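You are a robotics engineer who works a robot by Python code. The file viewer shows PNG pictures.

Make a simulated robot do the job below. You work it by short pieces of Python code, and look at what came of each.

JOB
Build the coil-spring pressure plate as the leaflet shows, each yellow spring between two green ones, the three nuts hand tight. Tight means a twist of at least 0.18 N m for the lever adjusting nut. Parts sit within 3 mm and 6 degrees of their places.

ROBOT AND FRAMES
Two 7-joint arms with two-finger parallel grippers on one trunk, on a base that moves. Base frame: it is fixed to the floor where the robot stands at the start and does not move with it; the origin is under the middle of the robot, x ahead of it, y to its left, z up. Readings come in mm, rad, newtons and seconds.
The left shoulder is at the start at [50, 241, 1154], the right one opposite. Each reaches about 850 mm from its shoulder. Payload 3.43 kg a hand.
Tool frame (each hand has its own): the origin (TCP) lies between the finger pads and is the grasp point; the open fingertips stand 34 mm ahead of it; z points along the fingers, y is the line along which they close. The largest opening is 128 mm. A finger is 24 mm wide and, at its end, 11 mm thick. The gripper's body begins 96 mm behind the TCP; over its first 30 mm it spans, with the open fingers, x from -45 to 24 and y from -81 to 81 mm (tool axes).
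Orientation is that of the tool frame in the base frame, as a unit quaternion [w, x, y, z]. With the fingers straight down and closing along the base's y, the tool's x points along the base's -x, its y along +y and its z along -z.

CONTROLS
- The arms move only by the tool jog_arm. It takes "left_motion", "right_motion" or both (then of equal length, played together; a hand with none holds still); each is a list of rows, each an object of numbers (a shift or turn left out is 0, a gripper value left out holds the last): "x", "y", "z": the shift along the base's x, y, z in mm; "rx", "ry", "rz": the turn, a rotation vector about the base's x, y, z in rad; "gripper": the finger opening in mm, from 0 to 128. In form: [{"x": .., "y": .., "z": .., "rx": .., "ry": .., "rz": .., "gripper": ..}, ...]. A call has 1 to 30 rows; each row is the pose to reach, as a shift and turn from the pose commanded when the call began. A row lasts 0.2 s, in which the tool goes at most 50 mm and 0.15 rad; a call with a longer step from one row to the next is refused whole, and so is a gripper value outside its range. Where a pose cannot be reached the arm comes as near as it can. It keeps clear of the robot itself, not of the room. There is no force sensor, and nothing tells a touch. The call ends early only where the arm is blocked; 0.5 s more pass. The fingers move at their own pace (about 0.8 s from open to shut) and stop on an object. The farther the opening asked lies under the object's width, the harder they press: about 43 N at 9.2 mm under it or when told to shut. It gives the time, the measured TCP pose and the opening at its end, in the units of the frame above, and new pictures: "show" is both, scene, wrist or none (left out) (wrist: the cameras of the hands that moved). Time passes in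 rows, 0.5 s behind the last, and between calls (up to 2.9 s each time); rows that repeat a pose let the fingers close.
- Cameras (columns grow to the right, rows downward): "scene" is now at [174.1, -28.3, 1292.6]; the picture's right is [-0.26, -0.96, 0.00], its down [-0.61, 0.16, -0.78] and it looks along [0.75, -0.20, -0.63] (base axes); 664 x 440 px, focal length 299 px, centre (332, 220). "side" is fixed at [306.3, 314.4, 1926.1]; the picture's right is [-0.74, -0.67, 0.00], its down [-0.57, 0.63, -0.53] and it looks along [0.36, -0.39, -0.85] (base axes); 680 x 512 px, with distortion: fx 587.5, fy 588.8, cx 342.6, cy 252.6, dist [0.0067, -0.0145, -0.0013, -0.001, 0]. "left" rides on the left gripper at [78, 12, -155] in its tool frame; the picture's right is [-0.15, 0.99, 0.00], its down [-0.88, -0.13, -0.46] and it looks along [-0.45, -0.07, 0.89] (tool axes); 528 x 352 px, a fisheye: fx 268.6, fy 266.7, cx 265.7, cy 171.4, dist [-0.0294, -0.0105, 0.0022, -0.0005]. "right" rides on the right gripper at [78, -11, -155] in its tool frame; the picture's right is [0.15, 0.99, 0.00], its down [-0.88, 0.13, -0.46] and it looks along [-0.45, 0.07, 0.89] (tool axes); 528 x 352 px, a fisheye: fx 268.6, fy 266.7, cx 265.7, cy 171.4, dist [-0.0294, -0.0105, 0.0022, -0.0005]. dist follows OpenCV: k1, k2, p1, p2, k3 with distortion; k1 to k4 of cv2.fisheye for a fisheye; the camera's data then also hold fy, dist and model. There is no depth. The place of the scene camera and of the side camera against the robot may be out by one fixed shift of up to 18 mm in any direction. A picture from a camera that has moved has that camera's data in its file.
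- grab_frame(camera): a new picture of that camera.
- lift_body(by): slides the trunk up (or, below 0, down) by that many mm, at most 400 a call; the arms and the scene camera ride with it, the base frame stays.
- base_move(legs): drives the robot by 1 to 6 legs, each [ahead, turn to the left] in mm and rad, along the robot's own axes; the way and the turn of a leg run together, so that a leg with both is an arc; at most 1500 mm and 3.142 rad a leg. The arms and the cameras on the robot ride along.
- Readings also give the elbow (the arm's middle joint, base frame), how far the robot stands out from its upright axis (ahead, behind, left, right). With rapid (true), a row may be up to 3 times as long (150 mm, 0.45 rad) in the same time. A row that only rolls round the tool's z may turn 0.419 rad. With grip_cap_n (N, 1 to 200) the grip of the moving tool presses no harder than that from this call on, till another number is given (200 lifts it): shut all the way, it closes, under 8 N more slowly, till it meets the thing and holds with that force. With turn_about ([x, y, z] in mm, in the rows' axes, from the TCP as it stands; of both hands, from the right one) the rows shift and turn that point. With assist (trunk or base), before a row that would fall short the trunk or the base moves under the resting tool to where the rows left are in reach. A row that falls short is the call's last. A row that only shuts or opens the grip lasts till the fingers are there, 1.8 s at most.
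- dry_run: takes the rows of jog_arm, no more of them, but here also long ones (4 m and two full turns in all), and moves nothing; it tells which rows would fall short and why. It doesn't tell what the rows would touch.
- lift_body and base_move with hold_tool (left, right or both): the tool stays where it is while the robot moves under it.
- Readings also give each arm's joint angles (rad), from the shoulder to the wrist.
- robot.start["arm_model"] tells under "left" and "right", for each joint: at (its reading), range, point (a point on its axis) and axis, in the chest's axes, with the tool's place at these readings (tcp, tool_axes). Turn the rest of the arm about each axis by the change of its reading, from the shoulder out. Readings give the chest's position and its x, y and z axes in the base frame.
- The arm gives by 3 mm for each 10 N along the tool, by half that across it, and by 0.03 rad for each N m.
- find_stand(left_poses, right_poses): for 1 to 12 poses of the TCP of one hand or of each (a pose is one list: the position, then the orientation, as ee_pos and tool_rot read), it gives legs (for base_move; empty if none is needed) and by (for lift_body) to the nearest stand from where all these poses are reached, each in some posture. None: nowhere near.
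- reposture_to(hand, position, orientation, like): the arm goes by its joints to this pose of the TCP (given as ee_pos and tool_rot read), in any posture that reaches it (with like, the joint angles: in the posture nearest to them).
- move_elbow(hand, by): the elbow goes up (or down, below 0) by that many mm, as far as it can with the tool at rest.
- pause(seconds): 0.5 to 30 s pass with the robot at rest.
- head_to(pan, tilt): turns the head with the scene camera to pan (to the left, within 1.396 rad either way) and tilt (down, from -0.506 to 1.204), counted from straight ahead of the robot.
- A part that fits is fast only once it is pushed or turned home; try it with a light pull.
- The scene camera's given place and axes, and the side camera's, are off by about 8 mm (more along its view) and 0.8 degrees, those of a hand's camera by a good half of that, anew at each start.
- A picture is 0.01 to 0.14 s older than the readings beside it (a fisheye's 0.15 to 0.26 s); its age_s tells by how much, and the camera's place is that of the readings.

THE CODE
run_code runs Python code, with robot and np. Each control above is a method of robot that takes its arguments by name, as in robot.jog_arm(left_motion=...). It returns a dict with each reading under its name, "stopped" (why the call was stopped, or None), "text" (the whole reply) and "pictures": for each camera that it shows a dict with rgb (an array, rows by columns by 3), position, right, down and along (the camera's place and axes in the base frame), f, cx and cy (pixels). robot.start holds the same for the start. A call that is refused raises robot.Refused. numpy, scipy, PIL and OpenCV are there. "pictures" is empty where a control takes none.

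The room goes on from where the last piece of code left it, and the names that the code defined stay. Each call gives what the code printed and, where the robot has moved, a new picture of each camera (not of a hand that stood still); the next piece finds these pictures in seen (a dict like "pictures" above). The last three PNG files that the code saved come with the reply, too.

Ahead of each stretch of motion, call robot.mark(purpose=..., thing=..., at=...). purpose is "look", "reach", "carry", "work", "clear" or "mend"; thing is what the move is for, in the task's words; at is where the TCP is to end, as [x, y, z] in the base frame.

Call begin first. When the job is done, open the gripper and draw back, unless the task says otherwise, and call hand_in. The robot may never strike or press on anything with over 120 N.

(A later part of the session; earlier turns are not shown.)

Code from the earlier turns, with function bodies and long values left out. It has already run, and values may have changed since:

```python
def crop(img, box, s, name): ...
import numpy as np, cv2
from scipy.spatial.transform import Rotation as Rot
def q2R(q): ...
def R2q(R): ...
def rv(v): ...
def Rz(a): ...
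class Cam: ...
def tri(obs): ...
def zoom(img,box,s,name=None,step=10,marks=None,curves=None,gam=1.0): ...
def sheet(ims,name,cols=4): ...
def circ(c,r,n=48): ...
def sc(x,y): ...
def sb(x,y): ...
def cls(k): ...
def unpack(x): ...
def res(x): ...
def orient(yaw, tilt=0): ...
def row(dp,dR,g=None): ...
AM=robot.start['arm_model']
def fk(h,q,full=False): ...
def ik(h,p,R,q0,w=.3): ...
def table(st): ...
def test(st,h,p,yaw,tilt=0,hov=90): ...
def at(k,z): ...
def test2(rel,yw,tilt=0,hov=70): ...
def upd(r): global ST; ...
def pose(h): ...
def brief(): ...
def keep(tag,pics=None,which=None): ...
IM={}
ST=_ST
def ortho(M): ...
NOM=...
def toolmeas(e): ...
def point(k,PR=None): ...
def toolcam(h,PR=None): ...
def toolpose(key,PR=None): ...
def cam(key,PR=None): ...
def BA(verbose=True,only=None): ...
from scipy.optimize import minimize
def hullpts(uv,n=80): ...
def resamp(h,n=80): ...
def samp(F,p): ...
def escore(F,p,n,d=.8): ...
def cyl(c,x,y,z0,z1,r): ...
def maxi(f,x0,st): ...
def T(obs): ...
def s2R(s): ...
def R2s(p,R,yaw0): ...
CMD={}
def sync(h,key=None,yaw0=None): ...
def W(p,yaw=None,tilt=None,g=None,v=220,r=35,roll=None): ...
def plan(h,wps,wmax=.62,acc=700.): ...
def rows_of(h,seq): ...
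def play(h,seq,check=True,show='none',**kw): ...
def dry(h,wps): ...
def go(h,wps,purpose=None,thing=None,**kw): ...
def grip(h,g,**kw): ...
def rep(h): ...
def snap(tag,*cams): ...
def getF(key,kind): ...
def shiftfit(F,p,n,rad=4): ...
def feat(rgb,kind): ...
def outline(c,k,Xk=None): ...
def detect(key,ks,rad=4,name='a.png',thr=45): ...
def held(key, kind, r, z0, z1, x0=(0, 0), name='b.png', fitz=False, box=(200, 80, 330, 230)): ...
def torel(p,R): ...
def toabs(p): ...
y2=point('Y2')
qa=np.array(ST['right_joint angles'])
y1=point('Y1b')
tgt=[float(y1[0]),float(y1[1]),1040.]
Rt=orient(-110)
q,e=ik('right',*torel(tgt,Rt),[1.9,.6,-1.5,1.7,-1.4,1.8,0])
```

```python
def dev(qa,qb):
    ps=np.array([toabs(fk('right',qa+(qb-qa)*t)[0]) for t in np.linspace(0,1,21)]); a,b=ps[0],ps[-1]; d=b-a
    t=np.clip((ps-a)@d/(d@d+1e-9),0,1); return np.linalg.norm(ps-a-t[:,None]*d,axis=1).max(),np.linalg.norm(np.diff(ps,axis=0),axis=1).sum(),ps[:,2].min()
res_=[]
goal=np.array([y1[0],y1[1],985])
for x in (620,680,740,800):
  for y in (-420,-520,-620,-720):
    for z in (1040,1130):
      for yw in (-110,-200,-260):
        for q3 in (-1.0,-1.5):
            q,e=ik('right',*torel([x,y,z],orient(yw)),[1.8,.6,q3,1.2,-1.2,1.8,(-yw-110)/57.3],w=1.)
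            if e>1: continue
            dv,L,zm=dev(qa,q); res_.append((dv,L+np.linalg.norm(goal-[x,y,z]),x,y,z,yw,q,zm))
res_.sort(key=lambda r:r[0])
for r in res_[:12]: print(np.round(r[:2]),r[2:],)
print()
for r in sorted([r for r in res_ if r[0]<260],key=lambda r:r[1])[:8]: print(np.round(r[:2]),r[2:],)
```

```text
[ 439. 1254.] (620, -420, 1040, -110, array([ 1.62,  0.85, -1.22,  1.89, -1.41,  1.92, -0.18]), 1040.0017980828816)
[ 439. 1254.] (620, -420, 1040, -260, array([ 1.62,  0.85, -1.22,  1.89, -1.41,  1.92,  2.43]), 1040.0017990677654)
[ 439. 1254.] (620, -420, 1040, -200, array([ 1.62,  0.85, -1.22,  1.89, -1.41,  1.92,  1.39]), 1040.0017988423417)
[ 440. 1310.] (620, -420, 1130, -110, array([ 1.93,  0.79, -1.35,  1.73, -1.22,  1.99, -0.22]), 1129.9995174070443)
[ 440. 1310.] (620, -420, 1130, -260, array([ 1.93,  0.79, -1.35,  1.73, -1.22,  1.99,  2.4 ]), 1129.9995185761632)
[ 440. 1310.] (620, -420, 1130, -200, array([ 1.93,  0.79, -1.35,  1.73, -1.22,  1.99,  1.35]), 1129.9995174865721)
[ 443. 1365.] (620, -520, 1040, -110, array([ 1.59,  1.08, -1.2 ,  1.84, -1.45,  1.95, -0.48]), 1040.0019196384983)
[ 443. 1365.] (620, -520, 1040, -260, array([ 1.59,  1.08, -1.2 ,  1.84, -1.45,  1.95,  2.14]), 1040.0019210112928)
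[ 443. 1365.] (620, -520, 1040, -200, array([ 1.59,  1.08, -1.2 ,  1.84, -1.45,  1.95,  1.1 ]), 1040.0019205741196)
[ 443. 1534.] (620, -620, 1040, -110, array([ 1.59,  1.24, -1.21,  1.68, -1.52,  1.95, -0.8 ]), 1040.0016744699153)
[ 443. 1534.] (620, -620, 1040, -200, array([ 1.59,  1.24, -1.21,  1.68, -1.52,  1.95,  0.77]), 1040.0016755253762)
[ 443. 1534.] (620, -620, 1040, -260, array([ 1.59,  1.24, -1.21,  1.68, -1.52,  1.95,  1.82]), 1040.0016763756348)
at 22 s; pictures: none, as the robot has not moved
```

```python
def show(qa,qb,n=6):
    for t in np.linspace(0,1,n):
        p,R,pts,_=fk('right',qa+(qb-qa)*t,True); print(round(t,1),toabs(p).round(),R[:,2],'elbow',toabs(pts[3]).round(),'wrist',toabs(pts[5]).round(),'cam',toabs(p+R@[90,-11,-155]).round())
for yw in(0,40):
    qg,e=ik('right',*torel([y1[0],y1[1],1030],orient(yw)),[1.7,.8,-1.35,1.86,1.8,-1.8,0]); print(qg,e,dev(qa,qg))
show(qa,qg,11)
rg=np.array(AM['right']['range'])
def cost(qm):
    d1,L1,z1=dev(qa,qm); d2,L2,z2=dev(qm,qg)
    pen=sum(max(0,d-130)*10 for d in(d1,d2))+max(0,1030-min(z1,z2))*10
    for a,b in((qa,qm),(qm,qg)):
        for t in(.25,.5,.75,1):
            pts=fk('right',a+(b-a)*t,True)[2]; pen+=max(0,-110-pts[3][2])*5+max(0,pts[3][1]+225)*5+max(0,pts[5][1]+260)*3*(t<1 or b is qm)
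    return L1+L2+pen+40*(np.abs(qm-qa).max()+np.abs(qg-qm).max())
s=minimize(cost,(qa+qg)/2,method='Powell',bounds=rg+[.1,-.1],options=dict(maxfev=900,xtol=.02,ftol=1e-3)); qm=s.x; print(qm,s.fun,dev(qa,qm),dev(qm,qg)); show(qa,qm); show(qm,qg)
```

```text
[ 1.76  0.78 -1.44  1.87  1.78 -1.78  1.08] 0.000662428534997859 (706.1171684160994, 2082.6686120719005, 1030.0000176567205)
[ 1.72  0.78 -1.4   1.87  1.76 -1.81  0.39] 0.0002434122264280959 (700.5672012847814, 2071.113869659548, 1030.0000079413571)
0.0 [ 496. -716. 1138.] [ 0. -0. -1.] elbow [ 518. -422. 1311.] wrist [ 496. -716. 1374.] cam [ 405. -723. 1293.]
0.1 [ 414. -834. 1222.] [-0.07 -0.52 -0.85] elbow [ 520. -448. 1306.] wrist [ 436. -712. 1423.] cam [ 338. -749. 1361.]
0.2 [ 310. -880. 1365.] [-0.31 -0.85 -0.44] elbow [ 520. -472. 1299.] wrist [ 390. -684. 1468.] cam [ 278. -725. 1449.]
0.3 [ 227. -826. 1532.] [-0.55 -0.83  0.11] elbow [ 520. -495. 1290.] wrist [ 365. -637. 1505.] cam [ 247. -648. 1535.]
0.4 [ 208. -680. 1676.] [-0.64 -0.46  0.62] elbow [ 518. -516. 1280.] wrist [ 363. -578. 1530.] cam [ 265. -534. 1588.]
0.5 [ 272. -487. 1744.] [-0.48  0.1   0.87] elbow [ 515. -537. 1269.] wrist [ 384. -515. 1538.] cam [ 330. -419. 1588.]
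0.6 [ 402. -308. 1707.] [-0.12  0.63  0.77] elbow [ 511. -557. 1256.] wrist [ 425. -458. 1526.] cam [ 420. -337. 1530.]
0.7 [ 549. -201. 1568.] [0.26 0.91 0.33] elbow [ 505. -577. 1241.] wrist [ 479. -413. 1491.] cam [ 503. -309. 1432.]
0.8 [ 655. -191. 1369.] [ 0.47  0.84 -0.28] elbow [ 498. -597. 1225.] wrist [ 537. -385. 1434.] cam [ 555. -334. 1325.]
0.9 [ 680. -267. 1170.] [ 0.37  0.48 -0.8 ] elbow [ 487. -617. 1209.] wrist [ 590. -377. 1357.] cam [ 571. -391. 1238.]
1.0 [ 626. -389. 1030.] [-0.  0. -1.] elbow [ 473. -637. 1192.] wrist [ 626. -389. 1266.] cam [ 564. -455. 1185.]
[-0.07  1.53  0.52  0.41  2.75 -1.18  2.8 ] 1620.0329327175932 (129.08772528237523, 653.3675003424933, 1116.484483602319) (128.28809584705212, 752.8713128915463, 1029.994180680331)
0.0 [ 496. -716. 1138.] [ 0. -0. -1.] elbow [ 518. -422. 1311.] wrist [ 496. -716. 1374.] cam [ 405. -723. 1293.]
0.2 [ 469. -961. 1126.] [-0.22 -0.67 -0.71] elbow [ 543. -523. 1187.] wrist [ 526. -804. 1293.] cam [ 419. -837. 1247.]
0.4 [  474. -1111.  1201.] [-0.15 -0.99 -0.03] elbow [ 487. -610. 1077.] wrist [ 519. -879. 1208.] cam [ 415. -941. 1215.]
0.6 [  538. -1146.  1242.] [ 0.32 -0.85  0.43] elbow [ 382. -678. 1033.] wrist [ 472. -943. 1141.] cam [  409. -1029.  1199.]
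0.8 [  579. -1109.  1219.] [ 0.8  -0.46  0.4 ] elbow [ 288. -720. 1067.] wrist [ 395. -995. 1125.] cam [  401. -1088.  1202.]
1.0 [  570. -1033.  1207.] [ 1.   -0.01  0.1 ] elbow [ 255. -734. 1150.] wrist [  336. -1022.  1185.] cam [  408. -1102.  1242.]
0.0 [  570. -1033.  1207.] [ 1.   -0.01  0.1 ] elbow [ 255. -734. 1150.] wrist [  336. -1022.  1185.] cam [  408. -1102.  1242.]
0.2 [ 659. -893. 1114.] [ 0.91  0.4  -0.1 ] elbow [ 273. -730. 1106.] wrist [ 440. -978. 1137.] cam [ 537. -984. 1210.]
0.4 [ 718. -706. 1064.] [ 0.6   0.75 -0.28] elbow [ 319. -717. 1079.] wrist [ 569. -877. 1129.] cam [ 629. -793. 1193.]
0.6 [ 716. -527. 1048.] [ 0.18  0.83 -0.53] elbow [ 380. -697. 1084.] wrist [ 666. -721. 1173.] cam [ 633. -605. 1187.]
0.8 [ 670. -414. 1037.] [-0.08  0.54 -0.84] elbow [ 437. -670. 1123.] wrist [ 685. -541. 1235.] cam [ 590. -494. 1176.]
1.0 [ 626. -389. 1030.] [-0.  0. -1.] elbow [ 473. -637. 1192.] wrist [ 626. -389. 1266.] cam [ 564. -455. 1185.]
at 22 s; pictures: none, as the robot has not moved
```

```python
tgt=[float(y1[0]),float(y1[1]),1060.]; Rt=orient(0)
q,e=ik('right',*torel(tgt,Rt),[1.7,.8,-1.35,1.86,1.8,-1.8,1.]); print(q,e)
robot.mark(purpose='mend',thing='yellow spring',at=tgt)
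try:
    r=upd(robot.reposture_to(hand='right',position=tgt,orientation=[float(a) for a in R2q(Rt)],like=[float(a) for a in q]))
    print(r['text']); CMD['right']=np.array([*tgt,0,0,0.]); rep('right')
except robot.Refused as ex: print('refused',ex)
```

```text
[ 1.77  0.76 -1.35  1.83  1.81 -1.87  1.08] 7.805175848512573e-05
refused it found no way there; nothing moved
at 22 s; pictures: scene, side
```

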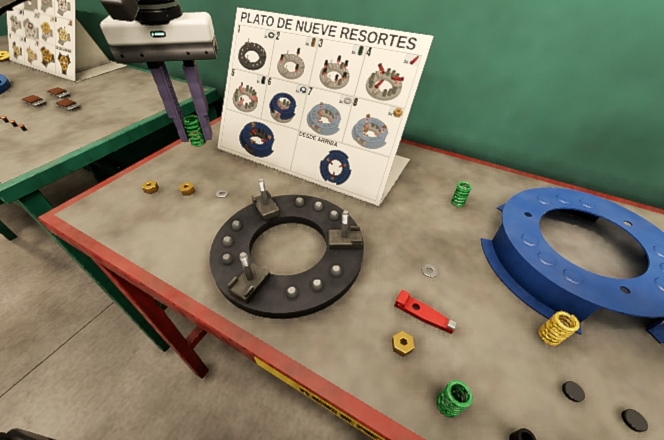

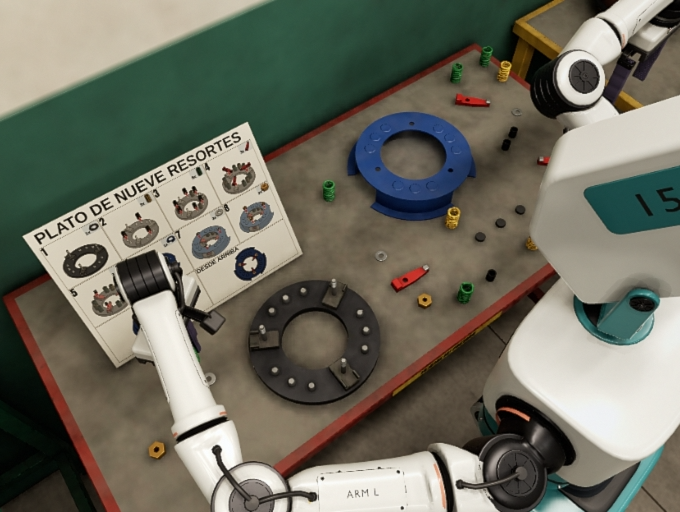

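```python
def fkv(h,Q):
    m=AM[h]; N=len(Q); R=np.tile(np.eye(3),(N,1,1)); t=np.zeros((N,3)); pts=[]
    for i in range(7):
        a=np.array(m['axis'][i]); a=a/np.linalg.norm(a); p=np.array(m['point'][i]); pts.append(R@p+t)
        K=np.array([[0,-a[2],a[1]],[a[2],0,-a[0]],[-a[1],a[0],0]]); th=(Q[:,i]-m['at'][i])[:,None,None]; Ri=np.eye(3)+np.sin(th)*K+(1-np.cos(th))*(K@K)
        t=t+np.einsum('nij,nj->ni',R,p-Ri@p); R=R@Ri
    return R@np.array(m['tcp'])+t,R@np.array(m['tool_axes']).T,np.stack(pts,1)
Rb_=Rz(ST['robot x, y, heading'][2]); ch_=np.array(ST['chest position']); tt=np.linspace(0,1,13)[:,None]
def seg(a,b):
    p,R,pts=fkv('right',a+(b-a)*tt); d=p[-1]-p[0]; t=np.clip((p-p[0])@d/(d@d+1e-9),0,1); dv=np.linalg.norm(p-p[0]-t[:,None]*d,axis=1).max()
    body=np.stack([pts[:,3],pts[:,5],p+R@np.array([0,70,34.]),p+R@np.array([0,-70,34.]),p+R@np.array([100,-11,-155.])],1); Wp=body@Rb_.T+ch_
    pen=np.maximum(0,np.array([1060,1060,1000,1000,1030])-Wp[...,2]).max()*8+np.maximum(0,-930-Wp[...,1]).max()*4+np.maximum(0,Wp[...,0]*.978-Wp[...,1]*.21-1000).max()*8
    pen+=np.maximum(0,body[:,0,1]+225).max()*5+np.maximum(0,np.minimum(body[:,1:,1]+330,330-body[:,1:,0])).max()*5+max(0,dv-150)*8+max(0,min(p[0,2],p[-1,2])-30-p[:,2].min())*8
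    L=np.linalg.norm(np.diff(p,axis=0),axis=1).sum()+.3*np.linalg.norm(np.diff(pts[:,5],axis=0),axis=1).sum()
    return L+pen+50*np.abs(a-b).max(),pen,dv
rng=np.random.default_rng(0); best=[]
tgt=[float(y1[0]),float(y1[1]),1040.]
for goal_ in([1.7,.8,-1.35,1.86,1.8,-1.8,1.],[1.7,.8,-1.35,1.86,-1.35,1.8,-2.]):
    qg,e=ik('right',*torel(tgt,orient(0)),goal_)
    f=lambda q:seg(qa,q)[0]+seg(q,qg)[0]
    Qs=rng.uniform(rg[:,0]+.1,rg[:,1]-.1,(2500,7)); Qs[:,6]=(qa[6]+qg[6])/2; cs=np.array([f(q) for q in Qs])
    for i in np.argsort(cs)[:4]:
        s=minimize(f,Qs[i],method='Nelder-Mead',bounds=rg+[.1,-.1],options=dict(maxfev=900,adaptive=True)); best.append((s.fun,s.x,qg)); print(round(s.fun),s.x,np.round(seg(qa,s.x)),np.round(seg(s.x,qg)))
best.sort(key=lambda b:b[0]); _,qm,qg=best[0]; show(qa,qm); show(qm,qg)
```

```text
3035 [ 1.8  -0.1   0.9   0.14 -0.43  1.65  1.78] [918.  66. 158.] [2117.  542.  214.]
3587 [ 0.48  1.35 -0.39  1.46  2.05  1.91  1.97] [697.   0. 150.] [2890. 1488.  318.]
3634 [ 0.94  1.17 -0.02  1.97 -1.02 -1.87  1.02] [1747.  422.  203.] [1887.  795.  246.]
3784 [ 2.43 -0.11  0.99  0.34 -2.05 -0.87  1.33] [2284.  991.  273.] [1500.   54.  153.]
1663 [ 0.88  1.   -0.16  0.77  0.77  1.91 -0.28] [652.   0. 150.] [1010.   83.  150.]
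1760 [ 0.9   0.96  0.49  0.93  0.08  1.91 -0.25] [755. 117. 165.] [1006.   89.  150.]
1780 [ 0.74  1.1   0.07  0.97  0.78  1.91 -0.29] [631.   0. 150.] [1149.  214.  137.]
1857 [ 0.95  0.91  0.56  0.88 -0.21  1.91 -0.11] [927. 263. 183.] [930.  27. 150.]
0.0 [ 496. -716. 1138.] [ 0. -0. -1.] elbow [ 518. -422. 1311.] wrist [ 496. -716. 1374.] cam [ 405. -723. 1293.]
0.2 [ 417. -792. 1173.] [-0.36 -0.18 -0.92] elbow [ 539. -489. 1246.] wrist [ 503. -752. 1389.] cam [ 393. -784. 1350.]
0.4 [ 366. -826. 1240.] [-0.74 -0.27 -0.61] elbow [ 532. -551. 1177.] wrist [ 544. -769. 1385.] cam [ 433. -815. 1406.]
0.6 [ 371. -826. 1311.] [-0.97 -0.21 -0.1 ] elbow [ 499. -606. 1117.] wrist [ 603. -786. 1335.] cam [ 521. -835. 1410.]
0.8 [ 431. -812. 1344.] [-0.88 -0.    0.47] elbow [ 446. -652. 1076.] wrist [ 640. -819. 1234.] cam [ 601. -869. 1338.]
1.0 [ 508. -806. 1312.] [-0.46  0.27  0.85] elbow [ 382. -689. 1060.] wrist [ 613. -875. 1112.] cam [ 612. -923. 1224.]
0.0 [ 508. -806. 1312.] [-0.46  0.27  0.85] elbow [ 382. -689. 1060.] wrist [ 613. -875. 1112.] cam [ 612. -923. 1224.]
0.2 [ 576. -630. 1327.] [-0.43  0.64  0.64] elbow [ 409. -679. 1076.] wrist [ 672. -785. 1177.] cam [ 663. -785. 1298.]
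0.4 [ 593. -474. 1274.] [-0.5   0.85  0.18] elbow [ 433. -669. 1099.] wrist [ 702. -679. 1232.] cam [ 661. -629. 1335.]
0.6 [ 588. -382. 1180.] [-0.51  0.77 -0.38] elbow [ 453. -658. 1126.] wrist [ 701. -569. 1270.] cam [ 619. -493. 1318.]
0.8 [ 595. -363. 1089.] [-0.35  0.43 -0.83] elbow [ 467. -646. 1158.] wrist [ 673. -468. 1285.] cam [ 567. -414. 1259.]
1.0 [ 626. -389. 1040.] [ 0.  0. -1.] elbow [ 475. -635. 1193.] wrist [ 626. -389. 1276.] cam [ 536. -400. 1195.]
at 22 s; pictures: none, as the robot has not moved
```

```python
qg,e=ik('right',*torel(tgt,orient(-100)),[1.8,.8,-1.45,1.86,-1.35,1.8,-.3])
f=lambda q:seg(qa,q)[0]+seg(q,qg)[0]
q_=qm.copy(); q_[6]=.6
for i in range(3): q_=minimize(f,q_,method='Nelder-Mead',bounds=rg+[.1,-.1],options=dict(maxfev=1200,adaptive=True)).x
qm=q_; print(qm,f(qm),seg(qa,qm),seg(qm,qg)); show(qa,qm); show(qm,qg)
assert seg(qa,qm)[1]+seg(qm,qg)[1]<150
p,R=fk('right',qm); pm=toabs(p); Rm=Rb_@R
robot.mark(purpose='mend',thing='yellow spring',at=tgt)
fl=lambda a:[float(x) for x in a]
r=upd(robot.reposture_to(hand='right',position=fl(pm),orientation=fl(R2q(Rm)),like=fl(qm))); print(ST['right_joint angles'],ST['stopped'],ST['clock'])
r=upd(robot.reposture_to(hand='right',position=tgt,orientation=fl(R2q(orient(-100))),like=fl(qg)))
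CMD['right']=np.array([*tgt,-100,0,0.]); rep('right'); print(ST['stopped'])
```

```text
[0.8  1.05 0.12 0.9  0.62 1.91 1.61] 1538.2793176819714 (604.4718524160006, 2.9558745154645294e-05, 149.99998940328794) (933.8074652659709, 0.0, 149.99996782731233)
0.0 [ 496. -716. 1138.] [ 0. -0. -1.] elbow [ 518. -422. 1311.] wrist [ 496. -716. 1374.] cam [ 405. -723. 1293.]
0.2 [ 408. -786. 1151.] [-0.38 -0.11 -0.92] elbow [ 540. -493. 1241.] wrist [ 499. -762. 1367.] cam [ 385. -755. 1326.]
0.4 [ 339. -819. 1206.] [-0.76 -0.14 -0.63] elbow [ 530. -558. 1167.] wrist [ 521. -793. 1354.] cam [ 403. -764. 1364.]
0.6 [ 322. -821. 1280.] [-0.99 -0.05 -0.15] elbow [ 491. -615. 1106.] wrist [ 555. -819. 1317.] cam [ 464. -762. 1374.]
0.8 [ 365. -806. 1336.] [-0.92  0.15  0.37] elbow [ 431. -662. 1068.] wrist [ 580. -850. 1248.] cam [ 541. -768. 1329.]
1.0 [ 444. -792. 1338.] [-0.54  0.41  0.74] elbow [ 364. -698. 1061.] wrist [ 567. -894. 1164.] cam [ 588. -795. 1231.]
0.0 [ 444. -792. 1338.] [-0.54  0.41  0.74] elbow [ 364. -698. 1061.] wrist [ 567. -894. 1164.] cam [ 588. -795. 1231.]
0.2 [ 532. -628. 1344.] [-0.47  0.71  0.53] elbow [ 396. -687. 1076.] wrist [ 635. -800. 1219.] cam [ 674. -690. 1254.]
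0.4 [ 572. -477. 1289.] [-0.47  0.88  0.1 ] elbow [ 425. -675. 1100.] wrist [ 675. -688. 1266.] cam [ 721. -576. 1272.]
0.6 [ 584. -382. 1194.] [-0.45  0.79 -0.42] elbow [ 448. -662. 1130.] wrist [ 683. -572. 1294.] cam [ 724. -459. 1277.]
0.8 [ 597. -359. 1098.] [-0.3   0.45 -0.84] elbow [ 463. -649. 1166.] wrist [ 663. -467. 1298.] cam [ 688. -357. 1253.]
1.0 [ 626. -389. 1040.] [ 0. -0. -1.] elbow [ 470. -636. 1206.] wrist [ 626. -389. 1276.] cam [ 631. -298. 1195.]
Traceback (most recent call last):
  File "code31", line 11, in <module>
    r=upd(robot.reposture_to(hand='right',position=fl(pm),orientation=fl(R2q(Rm)),like=fl(qm))); print(ST['right_joint angles'],ST['stopped'],ST['clock'])
          ~~~~~~~~~~~~~~~~~~^^^^^^^^^^^^^^^^^^^^^^^^^^^^^^^^^^^^^^^^^^^^^^^^^^^^^^^^^^^^^^^^^^
Refused: it found no way there; nothing moved
at 22 s; pictures: scene, side
```

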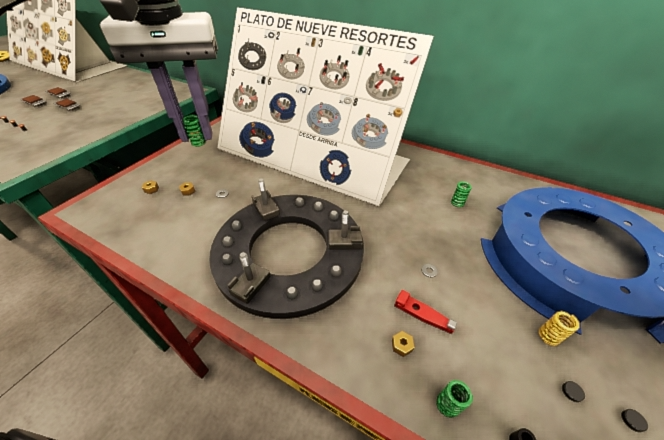

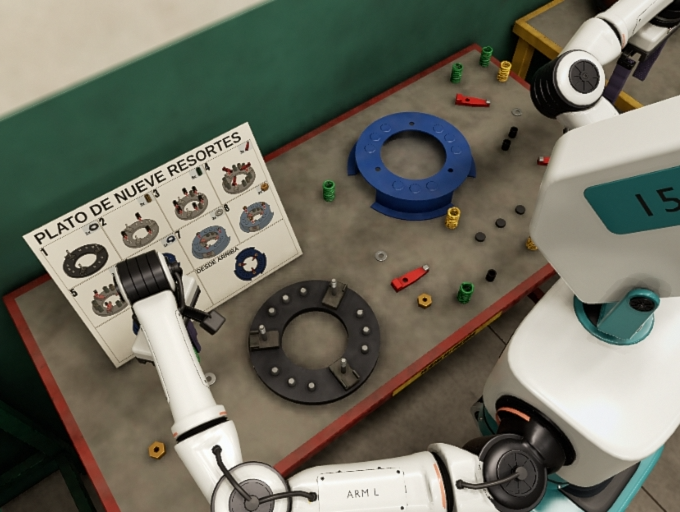

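```python
def seg(a,b,dm=110):
    p,R,pts=fkv('right',a+(b-a)*tt); d=p[-1]-p[0]; dv=np.linalg.norm(p-p[0]-tt*d,axis=1).max()
    body=np.stack([pts[:,3],pts[:,5],p+R@np.array([0,70,34.]),p+R@np.array([0,-70,34.]),p+R@np.array([100,-11,-155.])],1); Wp=body@Rb_.T+ch_
    pen=np.maximum(0,np.array([1030,1060,1000,1000,1030])-Wp[...,2]).max()*8+np.maximum(0,-930-Wp[...,1]).max()*4+np.maximum(0,Wp[...,0]*.978-Wp[...,1]*.21-1000).max()*8
    pen+=np.maximum(0,body[:,0,1]+225).max()*5+np.maximum(0,np.minimum(body[:,1:,1]+330,330-body[:,1:,0])).max()*5+max(0,dv-dm)*8+max(0,min(p[0,2],p[-1,2])-25-p[:,2].min())*8
    L=np.linalg.norm(np.diff(p,axis=0),axis=1).sum()+.3*np.linalg.norm(np.diff(pts[:,5],axis=0),axis=1).sum()
    return L+pen+50*np.abs(a-b).max(),pen,dv
bd=rg+[.15,-.15]; bd[5]=[-1.6,1.6]; bd[3]=[.3,2.3]
out=[]
qgA=ik('right',*torel(tgt,orient(0)),[1.7,.8,-1.35,1.86,1.8,-1.8,1.])[0]
for qg_,inits in((qgA,[[1.2,.3,.9,1.3,1.2,.4,1.3,.6,.5,-.3,1.5,1.3,-.8,1.1],[1.3,.2,1.2,1.5,.3,.3,1.3,.5,.4,0,1.7,.5,-.8,1.1],[1.6,0,1.3,1.,1.8,.8,1.3,1.2,.2,0,.6,1.7,-.4,1.1]]),
                 (qg,[[1.2,.5,.7,1.2,.8,1.5,1.2,.8,.8,-.5,1.2,-.3,1.4,.3],[1.4,.2,1.,1.2,.8,.9,1.2,.9,.4,-.6,1.2,-.5,.7,.3]])):
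  for x in inits:
    f=lambda x:seg(qa,x[:7])[0]+seg(x[:7],x[7:])[0]+seg(x[7:],qg_)[0]
    x=np.array(x,float)
    for i in range(2): x=minimize(f,x,method='Nelder-Mead',bounds=np.vstack([bd,bd]),options=dict(maxfev=2200,adaptive=True,initial_simplex=np.vstack([x,x+.2*np.eye(14)]))).x
    out.append((f(x),x,qg_)); print(round(f(x)),x,[np.round(s) for s in(seg(qa,x[:7]),seg(x[:7],x[7:]),seg(x[7:],qg_))])
out.sort(key=lambda b:b[0]); _,x,qg_=out[0]; show(qa,x[:7],4); show(x[:7],x[7:],4); show(x[7:],qg_,4)
```

```text
1739 [ 1.37 -0.09  0.61  1.73  1.65  0.69  0.57  0.5   1.5   0.24  1.34  2.7  -1.03  0.14] [array([500.,   0., 110.]), array([479.,   0., 110.]), array([760.,  26., 110.])]
1888 [ 1.61 -0.1   0.77  1.73  0.87  0.49  1.73  0.39  1.36  0.88  2.02  1.12 -1.6   1.24] [array([531.,   0., 110.]), array([540.,   0., 110.]), array([817.,  26., 110.])]
1759 [ 1.41 -0.09  0.65  1.62  1.75  0.63  0.17  0.49  1.44  0.21  1.25  2.68 -1.16  1.56] [array([536.,   0., 110.]), array([482.,   0., 110.]), array([742.,  26., 110.])]
1375 [ 1.26 -0.02  0.72  1.37  0.22  1.5   0.77  0.78  1.06 -0.12  1.4  -0.24  1.6  -0.2 ] [array([414.,   0.,  97.]), array([445.,   0., 110.]), array([516.,   0.,  95.])]
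1364 [ 1.14 -0.08  0.56  1.29  0.24  1.59  0.53  0.99  0.77 -0.3   1.34 -0.41  1.6  -0.31] [array([468.,   0., 110.]), array([437.,   0., 110.]), array([458.,   0.,  94.])]
0.0 [ 496. -716. 1138.] [ 0. -0. -1.] elbow [ 518. -422. 1311.] wrist [ 496. -716. 1374.] cam [ 405. -723. 1293.]
0.3 [ 436. -751. 1185.] [-0.55 -0.29 -0.78] elbow [ 552. -424. 1225.] wrist [ 568. -687. 1369.] cam [ 455. -730. 1362.]
0.7 [ 450. -735. 1270.] [-0.87 -0.45 -0.21] elbow [ 560. -423. 1132.] wrist [ 659. -636. 1320.] cam [ 576. -691. 1390.]
1.0 [ 548. -659. 1319.] [-0.79 -0.41  0.46] elbow [ 539. -420. 1040.] wrist [ 738. -568. 1211.] cam [ 722. -614. 1322.]
0.0 [ 548. -659. 1319.] [-0.79 -0.41  0.46] elbow [ 539. -420. 1040.] wrist [ 738. -568. 1211.] cam [ 722. -614. 1322.]
0.3 [ 542. -571. 1390.] [-0.75  0.11  0.65] elbow [ 525. -502. 1031.] wrist [ 718. -604. 1237.] cam [ 714. -611. 1358.]
0.7 [ 584. -475. 1370.] [-0.54  0.62  0.57] elbow [ 491. -578. 1032.] wrist [ 706. -626. 1237.] cam [ 716. -595. 1354.]
1.0 [ 643. -430. 1264.] [-0.25  0.94  0.23] elbow [ 442. -643. 1045.] wrist [ 694. -653. 1209.] cam [ 722. -585. 1305.]
0.0 [ 643. -430. 1264.] [-0.25  0.94  0.23] elbow [ 442. -643. 1045.] wrist [ 694. -653. 1209.] cam [ 722. -585. 1305.]
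0.3 [ 621. -332. 1182.] [-0.33  0.87 -0.37] elbow [ 466. -640. 1097.] wrist [ 692. -540. 1269.] cam [ 699. -427. 1314.]
0.7 [ 614. -326. 1093.] [-0.23  0.5  -0.83] elbow [ 476. -637. 1152.] wrist [ 663. -447. 1289.] cam [ 660. -328. 1266.]
1.0 [ 626. -389. 1040.] [ 0. -0. -1.] elbow [ 470. -636. 1206.] wrist [ 626. -389. 1276.] cam [ 631. -298. 1195.]
at 22 s; pictures: none, as the robot has not moved
```

```python
robot.mark(purpose='mend',thing='yellow spring',at=tgt)
for qq in(x[:7],x[7:]):
    p,R=fk('right',qq)
    r=upd(robot.reposture_to(hand='right',position=fl(toabs(p)),orientation=fl(R2q(Rb_@R)),like=fl(qq))); print(qq,ST['right_joint angles'],ST['stopped'],ST['clock'])
r=upd(robot.reposture_to(hand='right',position=tgt,orientation=fl(R2q(orient(-100))),like=fl(qg)))
CMD['right']=np.array([*tgt,-100,0,0.]); rep('right'); print(ST['stopped'])
```

```text
Traceback (most recent call last):
  File "code33", line 5, in <module>
    r=upd(robot.reposture_to(hand='right',position=fl(toabs(p)),orientation=fl(R2q(Rb_@R)),like=fl(qq))); print(qq,ST['right_joint angles'],ST['stopped'],ST['clock'])
          ~~~~~~~~~~~~~~~~~~^^^^^^^^^^^^^^^^^^^^^^^^^^^^^^^^^^^^^^^^^^^^^^^^^^^^^^^^^^^^^^^^^^^^^^^^^^^
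Refused: it found no way there; nothing moved
at 22 s; pictures: scene, side
```

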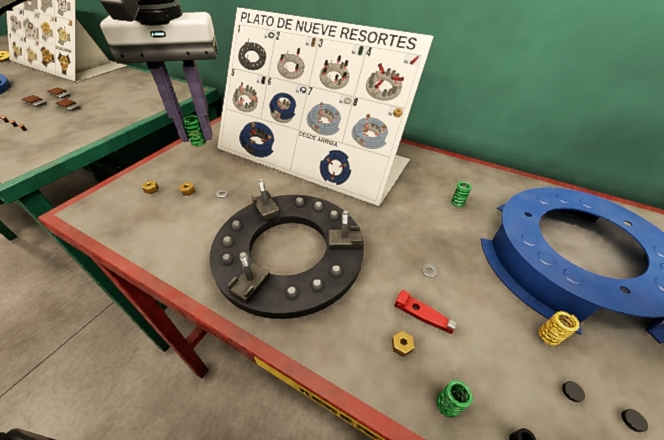

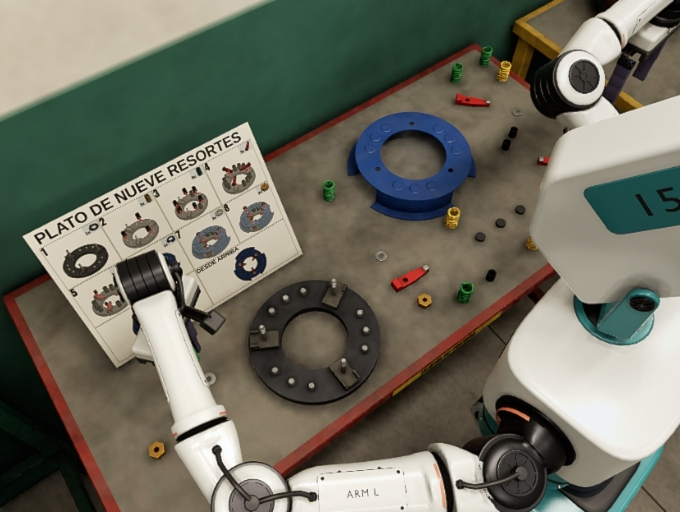

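```python
pr,Rr=pose('right')
def cart(qs,n=5):
    out=[]
    for a,b in zip(qs[:-1],qs[1:]):
        for t in np.linspace(0,1,n+1)[1:]:
            p,R=fk('right',a+(b-a)*t); out.append((toabs(p),Rb_@R))
    return out
def dryc(ps): return robot.dry_run(right_motion=[row(p-pr,R@Rr.T) for p,R in ps])['text']
tail=[(np.array([592,-68,1030.]),orient(-100))]
for c_,xx,gg in out:
    print(round(c_),dryc(cart([qa,xx[:7],xx[7:],gg])+([(tail[0][0],orient(0))] if gg is qgA else tail))[:300])
print(dryc([(np.array(tgt),orient(0))]))
print(dryc([(np.array([780,-560,1060.]),orient(0)),(np.array(tgt),orient(0))]))
print(dryc([(np.array([780,-560,1060.]),orient(-100)),(np.array(tgt),orient(-100))]))
```

```text
1364 every row is in reach
1375 every row is in reach
1739 right hand would fall short: row 8 (row 8: the arm is stretched; short by 41.0 mm and 4.416 rad; another posture of the arm reaches the last pose; with assist the robot looks for a place from which the rows are in reach)
1759 right hand would fall short: row 8 (row 8: the arm is stretched; short by 40.0 mm and 4.503 rad; another posture of the arm reaches the last pose; with assist the robot looks for a place from which the rows are in reach)
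1888 right hand would fall short: row 8 (row 8: the arm is stretched; short by 45.0 mm and 3.892 rad; another posture of the arm reaches the last pose; with assist the robot looks for a place from which the rows are in reach)
right hand would fall short: row 1 (row 1: the arm would meet the robot's body; short by 156.0 mm and 0.017 rad; another posture of the arm reaches the last pose; with assist the robot looks for a place from which the rows are in reach)
right hand would fall short: row 2 (row 2: the arm would meet the robot's body; short by 150.0 mm and 0.0 rad; another posture of the arm reaches the last pose; with assist the robot looks for a place from which the rows are in reach)
right hand would fall short: row 1, 2 (row 1: joint 6, 7 at its end (1 is at the shoulder); short by 130.0 mm and 0.681 rad; another posture of the arm reaches the last pose; with assist the robot looks for a place from which the rows are in reach)
at 22 s; pictures: scene, side
```

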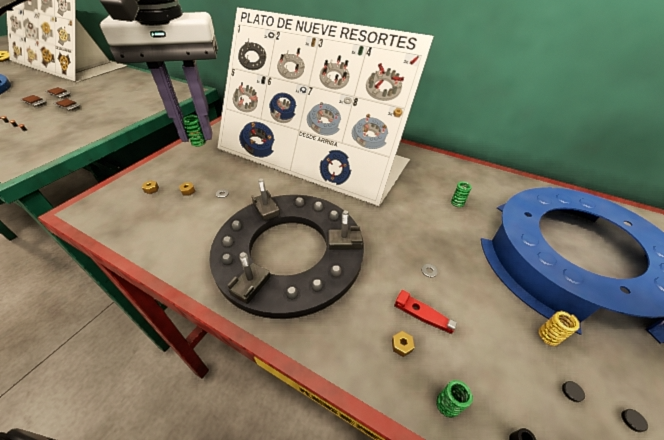

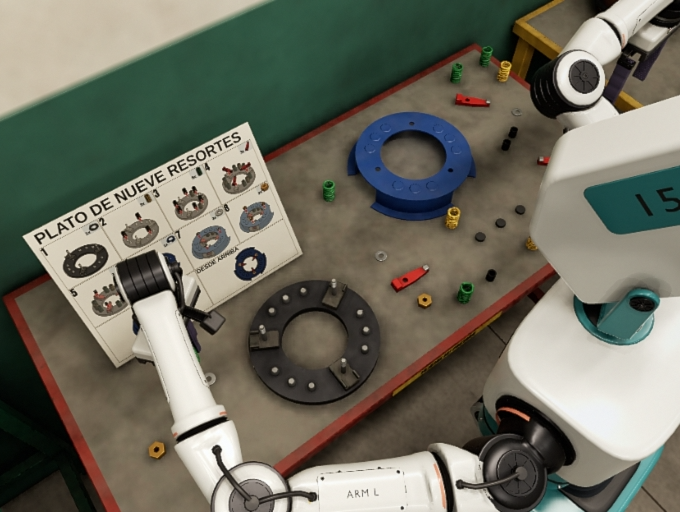

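```python
t2=np.linspace(0,1,31)[:,None]
def bez(x,qg_,t=t2): return (1-t)**3*qa+3*t*(1-t)**2*x[:7]+3*t*t*(1-t)*x[7:14]+t**3*qg_
def cost2(x,qg_,q6min,parts=False):
    Q=bez(x,qg_); p,R,pts=fkv('right',Q)
    body=np.stack([pts[:,3],pts[:,5],p+R@np.array([0,70,34.]),p+R@np.array([0,-70,34.]),p+R@np.array([100,-11,-155.])],1); Wp=body@Rb_.T+ch_
    pen=np.maximum(0,np.array([1030,1100,1000,1000,1030])-Wp[...,2]).max()*8+np.maximum(0,-900-Wp[...,1]).max()*4+np.maximum(0,Wp[...,0]*.978-Wp[...,1]*.21-980).max()*8
    pen+=np.maximum(0,body[:,0,1]+225).max()*5+np.maximum(0,np.minimum(body[:,1:,1]+330,330-body[:,1:,0])).max()*5
    lo=rg[:,0]+.15; hi=rg[:,1]-.12; lo[3]=.8; lo[5]=q6min
    pen+=2000*np.maximum(0,np.maximum(lo-Q,Q-hi)).max()
    dp=np.linalg.norm(np.diff(p,axis=0),axis=1); da=np.arccos(np.clip((np.einsum('nij,nij->n',R[1:],R[:-1])-1)/2,-1,1))
    L=np.maximum(dp/45,da/.14).sum()*40+.5*dp.sum()
    return (dp.sum(),da.sum(),pen) if parts else L+pen
cand=[]
for qg_,x0,q6 in((qg,out[0][1],.9),(qg,out[0][1],.45),(qgA,np.array([1.3,.2,1.2,1.5,.3,.3,1.3,.5,.4,0,1.7,.5,-.8,1.1]),-1.9)):
    x=x0.copy()
    for i in range(3): x=minimize(cost2,x,args=(qg_,q6),method='Nelder-Mead',options=dict(maxfev=2500,adaptive=True,initial_simplex=np.vstack([x,x+.3*np.eye(14)]))).x
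    Q=bez(x,qg_,np.linspace(0,1,26)[1:,None]); ps=[(toabs(fk('right',q)[0]),Rb_@fk('right',q)[1]) for q in Q]
    t=dryc(ps+([(tail[0][0],orient(0))] if qg_ is qgA else tail)); cand.append((x,qg_,t)); print(np.round(cost2(x,qg_,q6,True),1),t[:200])
    for q in Q[3::5]: p,R,pts,_=fk('right',q,True); print('   ',q,toabs(p).round(),R[:,2],toabs(pts[3]).round(),toabs(pts[5]).round())
```

```text
[813.1   4.7   0. ] every row is in reach
    [ 1.61 -0.03  1.09  1.52  0.51  1.83  1.36] [ 389. -715. 1184.] [-0.84 -0.05 -0.55] [ 559. -445. 1173.] [ 587. -710. 1313.]
    [1.18 0.26 0.65 1.33 0.09 1.88 0.82] [ 425. -660. 1314.] [-0.93  0.24  0.27] [ 526. -527. 1056.] [ 644. -724. 1251.]
    [ 1.01  0.62  0.12  1.23 -0.23  1.88  0.13] [ 552. -539. 1322.] [-0.54  0.74  0.39] [ 466. -615. 1038.] [ 673. -719. 1229.]
    [ 1.15  0.87 -0.53  1.33 -0.6   1.85 -0.39] [ 625. -431. 1187.] [-0.33  0.92 -0.23] [ 438. -662. 1084.] [ 694. -650. 1241.]
    [ 1.64  0.84 -1.28  1.73 -1.18  1.8  -0.41] [ 622. -387. 1048.] [-0.16  0.23 -0.96] [ 463. -649. 1175.] [ 658. -443. 1274.]
[813.1   4.7   0. ] every row is in reach
    [ 1.61 -0.03  1.09  1.52  0.51  1.83  1.36] [ 389. -715. 1184.] [-0.84 -0.05 -0.55] [ 559. -445. 1173.] [ 587. -710. 1313.]
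    [1.18 0.26 0.65 1.33 0.09 1.88 0.82] [ 425. -660. 1314.] [-0.93  0.24  0.27] [ 526. -527. 1056.] [ 644. -724. 1251.]
    [ 1.01  0.62  0.12  1.23 -0.23  1.88  0.13] [ 552. -539. 1322.] [-0.54  0.74  0.39] [ 466. -615. 1038.] [ 673. -719. 1229.]
    [ 1.15  0.87 -0.53  1.33 -0.6   1.85 -0.39] [ 625. -431. 1187.] [-0.33  0.92 -0.23] [ 438. -662. 1084.] [ 694. -650. 1241.]
    [ 1.64  0.84 -1.28  1.73 -1.18  1.8  -0.41] [ 622. -387. 1048.] [-0.16  0.23 -0.96] [ 463. -649. 1175.] [ 658. -443. 1274.]
[896.6   6.4  26.1] right hand would fall short: row 13 (row 13: the arm is stretched; short by 15.0 mm and 4.538 rad; another posture of the arm reaches the last pose; with assist the robot looks for a place from which 
    [1.45 0.03 0.17 1.6  1.62 1.87 1.24] [ 587. -713. 1321.] [-0.03 -0.89 -0.46] [ 559. -449. 1136.] [ 602. -503. 1429.]
    [ 1.02  0.59 -0.49  1.67  1.99  1.41  1.17] [ 735. -672. 1346.] [ 0.26 -0.8   0.54] [ 476. -597. 1030.] [ 681. -482. 1217.]
    [ 0.94  1.21 -0.65  1.81  2.08  0.5   1.22] [ 788. -605. 1349.] [0.75 0.06 0.66] [ 346. -713. 1094.] [ 611. -611. 1193.]
    [ 1.15  1.48 -0.74  1.92  1.98 -0.6   1.26] [ 739. -514. 1225.] [ 0.8   0.57 -0.18] [ 283. -733. 1149.] [ 544. -641. 1267.]
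    [ 1.61  0.99 -1.2   1.89  1.81 -1.65  1.14] [ 643. -412. 1057.] [ 0.11  0.28 -0.95] [ 424. -681. 1168.] [ 614. -477. 1282.]
at 22 s; pictures: scene, side
```

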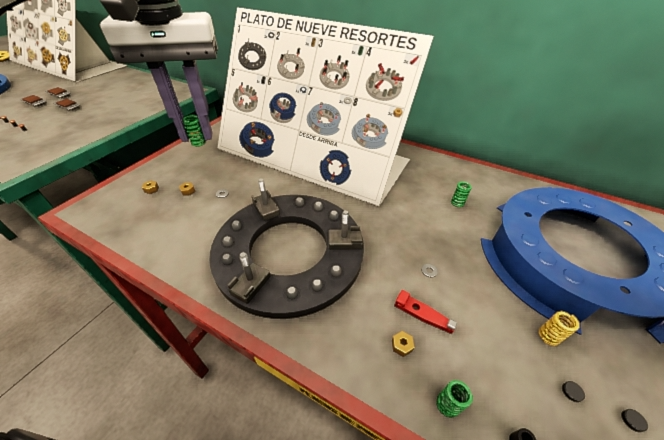

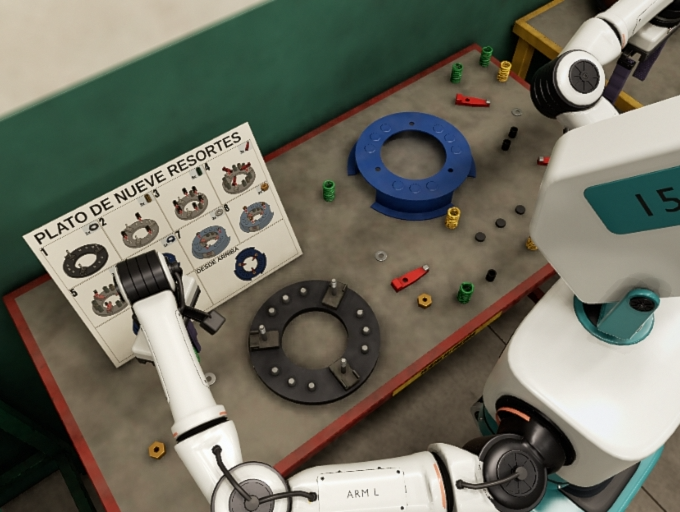

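```python
x=cand[0][0]; Q=bez(x,qg,np.linspace(0,1,400)[:,None]); p,R,_=fkv('right',Q); p=toabs(p); R=np.array([Rb_@ortho(r) for r in R])
p=p+np.linspace(1,0,400)[:,None]*(CMD['right'][:3]-p[0])
dp=np.linalg.norm(np.diff(p,axis=0),axis=1); da=np.array([np.linalg.norm(Rot.from_matrix(b@a.T).as_rotvec()) for a,b in zip(R[:-1],R[1:])])
s_=np.r_[0,np.cumsum(np.maximum(dp/42,da/.132))]; N=int(np.ceil(s_[-1])); idx=[min(399,np.searchsorted(s_,v)) for v in np.linspace(0,s_[-1],N+1)[1:]]
seq=[(R2s(p[i],R[i],-100),52) for i in idx]
for z in(1018,998,985): seq.append((np.array([y1[0],y1[1],z,-100,0,0]),52))
print(len(seq))
robot.mark(purpose='mend',thing='yellow spring',at=[float(y1[0]),float(y1[1]),985.])
play('right',seq); rep('right')
snap('y1h2','right')
ALL=['Y1b','Y2','Y3','G','G2','G3','G5','G6','K1','K2','K3','disk1','disk2','disk3','nut1','lev1','lev2','lev3','washA','washB','hole1','hole2','hole3','A0','A1','A2','B0','B1','B2','C0','C1','C2']
GONE={'Y1','G4'}
def visible(key,ks):
    e=IM[key]; c=cam(key); out=[]
    for k in ks:
        if k in GONE: continue
        u,v=c.proj(point(k))
        if e['cam'] in NOM:
            lim=(243-(u-80)*.058 if e['cam']=='left' else 243-(448-u)*.095 if False else 208+(u-85)*.097)-8
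            if v>lim and 60<u<470: continue
            if v>255 or np.hypot(u-265.7,v-171.4)>262: continue
            pt,Rt=toolpose(key); tc=toolcam(e['cam']); hid=False
            for sg in(-1,1):
                w=e['w']/2; box=np.array([[a,sg*(w+b),z] for a in(-15,15) for z,bs in((36,(-3,14)),(-96,(-3,32))) for b in bs]); uv=tc.proj(box).astype(np.float32)
                hid|=cv2.pointPolygonTest(cv2.convexHull(uv),(float(u),float(v)),True)>-2
            if hid: continue
        out.append(k)
    return out
detect('y1h2_right',visible('y1h2_right',ALL),rad=6)
```

```text
39
right cmd [ 626.09 -388.65  985.   -100.      0.      0.  ] read-cmd [-2.09  1.15 -0.7  -0.14 -0.09  0.07] w 51.2 q [ 1.66  0.8  -1.46  1.92 -1.45  1.72 -0.3 ] elbow [ 470. -643. 1176.] chest z 1152.4 t 31.2
y1h2_right {'Y1b': ([-0.8, 0.5], 57), 'Y2': ([-1.3, -0.6], 48), 'K1': ([-1.0, 0.1], 73), '!hole1': ([-1.5, 0.3], 39), 'hole2': ([-2.3, -0.8], 76)}
at 31 s; pictures: scene, right, side, a.png
```

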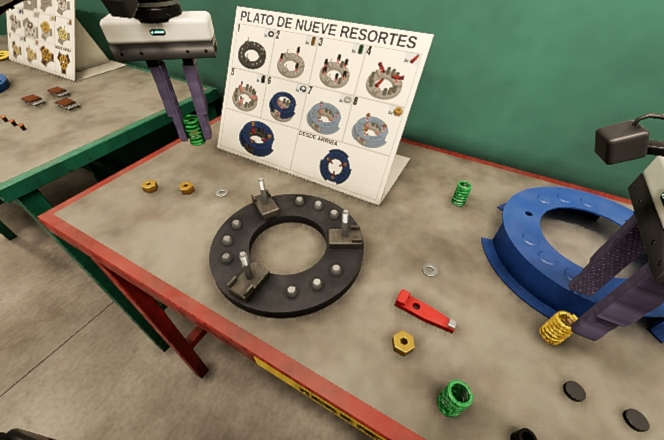

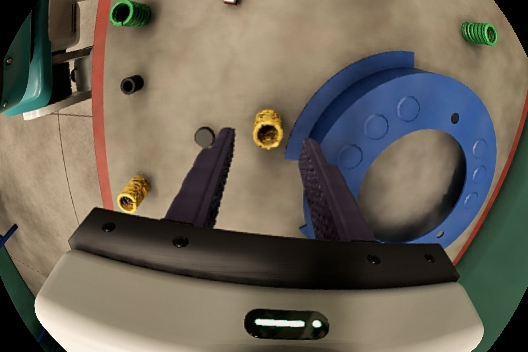

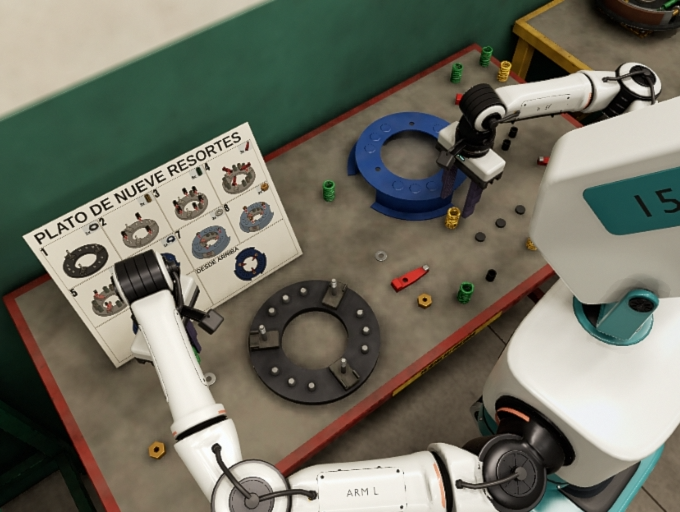

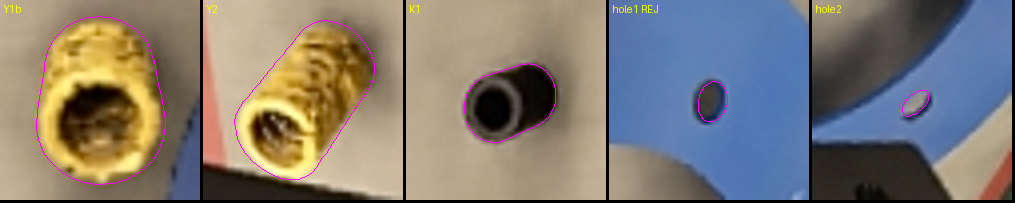

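```python
def locate(tag,h,extra=(),rad=5,full=True,name='a.png',skip=()):
    key=tag+'_'+h; snap(tag,h); detect(key,[k for k in visible(key,list(ALL)+list(extra)) if k not in skip],rad=rad,name=name)
    if full: BA(0)
    else: BA(0,only=[key])
    c=cam(key); e={k:np.round(c.proj(point(k))-uv,1).tolist() for k,uv in IM[key]['obs'].items() if np.abs(c.proj(point(k))-uv).max()>1.0}
    for k in e: 
        if np.abs(e[k]).max()>1.6: IM[key]['obs'].pop(k)
    old=CMD[h].copy(); sync(h,key); print('seen-cmd',CMD[h]-old,'bad',e); return key
def close(h,wexp,cap=7,tol=2.5):
    grip(h,0,grip_cap_n=cap)
    if abs(ST[h+'_width']-wexp)>tol: raise RuntimeError('width %s'%ST[h+'_width'])
detect('y1h2_right',['Y1b','Y2','K1','hole2','G','G3','disk1'],rad=4,name=None); BA(0); sync('right','y1h2_right'); y1=point('Y1b'); print(y1,CMD['right'])
go('right',[W([y1[0],y1[1],962],-100,0,g=42,v=120),W([y1[0],y1[1],926],v=90)],'mend','yellow spring')
snap('y1g','right'); held('y1g_right','Y',14.1,926-921.3,926-877,name=None)
close('right',26); GONE.add('Y1b')
a1=point('A1')
go('right',[W([y1[0],y1[1],1010],v=200,r=50),W([a1[0],a1[1],1025],-120,r=40),W([a1[0],a1[1],968],v=130)],'carry','yellow spring')
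locate('y1p2','right',extra=['S0','S1','S2'],skip=['A1'])
held('y1p2_right','Y',14.1,926-921.3,926-877,fitz=True)
```

```text
y1h2_right {'Y1b': ([-0.8, 0.5], 57), 'Y2': ([-1.3, -0.6], 48), 'K1': ([-1.0, 0.1], 73), 'hole2': ([-2.3, -0.8], 76), 'G3': ([-0.8, 0.3], 103), 'disk1': ([-1.7, 0.1], 56)}
[ 626.14 -388.95  922.12] [ 625.59 -388.61  985.57 -100.01   -0.01    0.1 ]
right cmd [ 626.14 -388.95  926.   -100.      0.      0.  ] read-cmd [ 0.06  0.45 -1.1  -0.14  0.09 -0.07] w 42.6 q [ 1.55  0.81 -1.52  1.94 -1.57  1.61 -0.31] elbow [ 471. -644. 1148.] chest z 1152.4 t 32.3
in tool [-1.29  0.26] 48
right width 26.2 None
right cmd [ 591.52  -67.79  968.   -120.      0.      0.  ] read-cmd [-0.22  2.69  0.3  -0.1  -0.    0.  ] w 26.2 q [ 1.7  -0.17 -1.54  1.37 -1.45  1.6   0.46] elbow [ 552. -363. 1193.] chest z 1153.0 t 37.5
y1p2_right {'G3': ([-2.2, -0.9], 98), 'washA': ([-2.8, -1.8], 48), 'A0': ([-2.6, -2.2], 131), 'B0': ([-3.9, -1.2], 93), 'B1': ([-3.9, -0.8], 104), 'S0': ([-2.4, -1.9], 62), '!S1': ([-4.1, -2.9], 34)}
seen-cmd [ 1.61  0.22  3.   -0.02 -0.02 -0.01] bad {}
in tool [-1.29  0.86 -0.5 ] 58
at 37 s; pictures: scene, right, side, a.png, b.png
```

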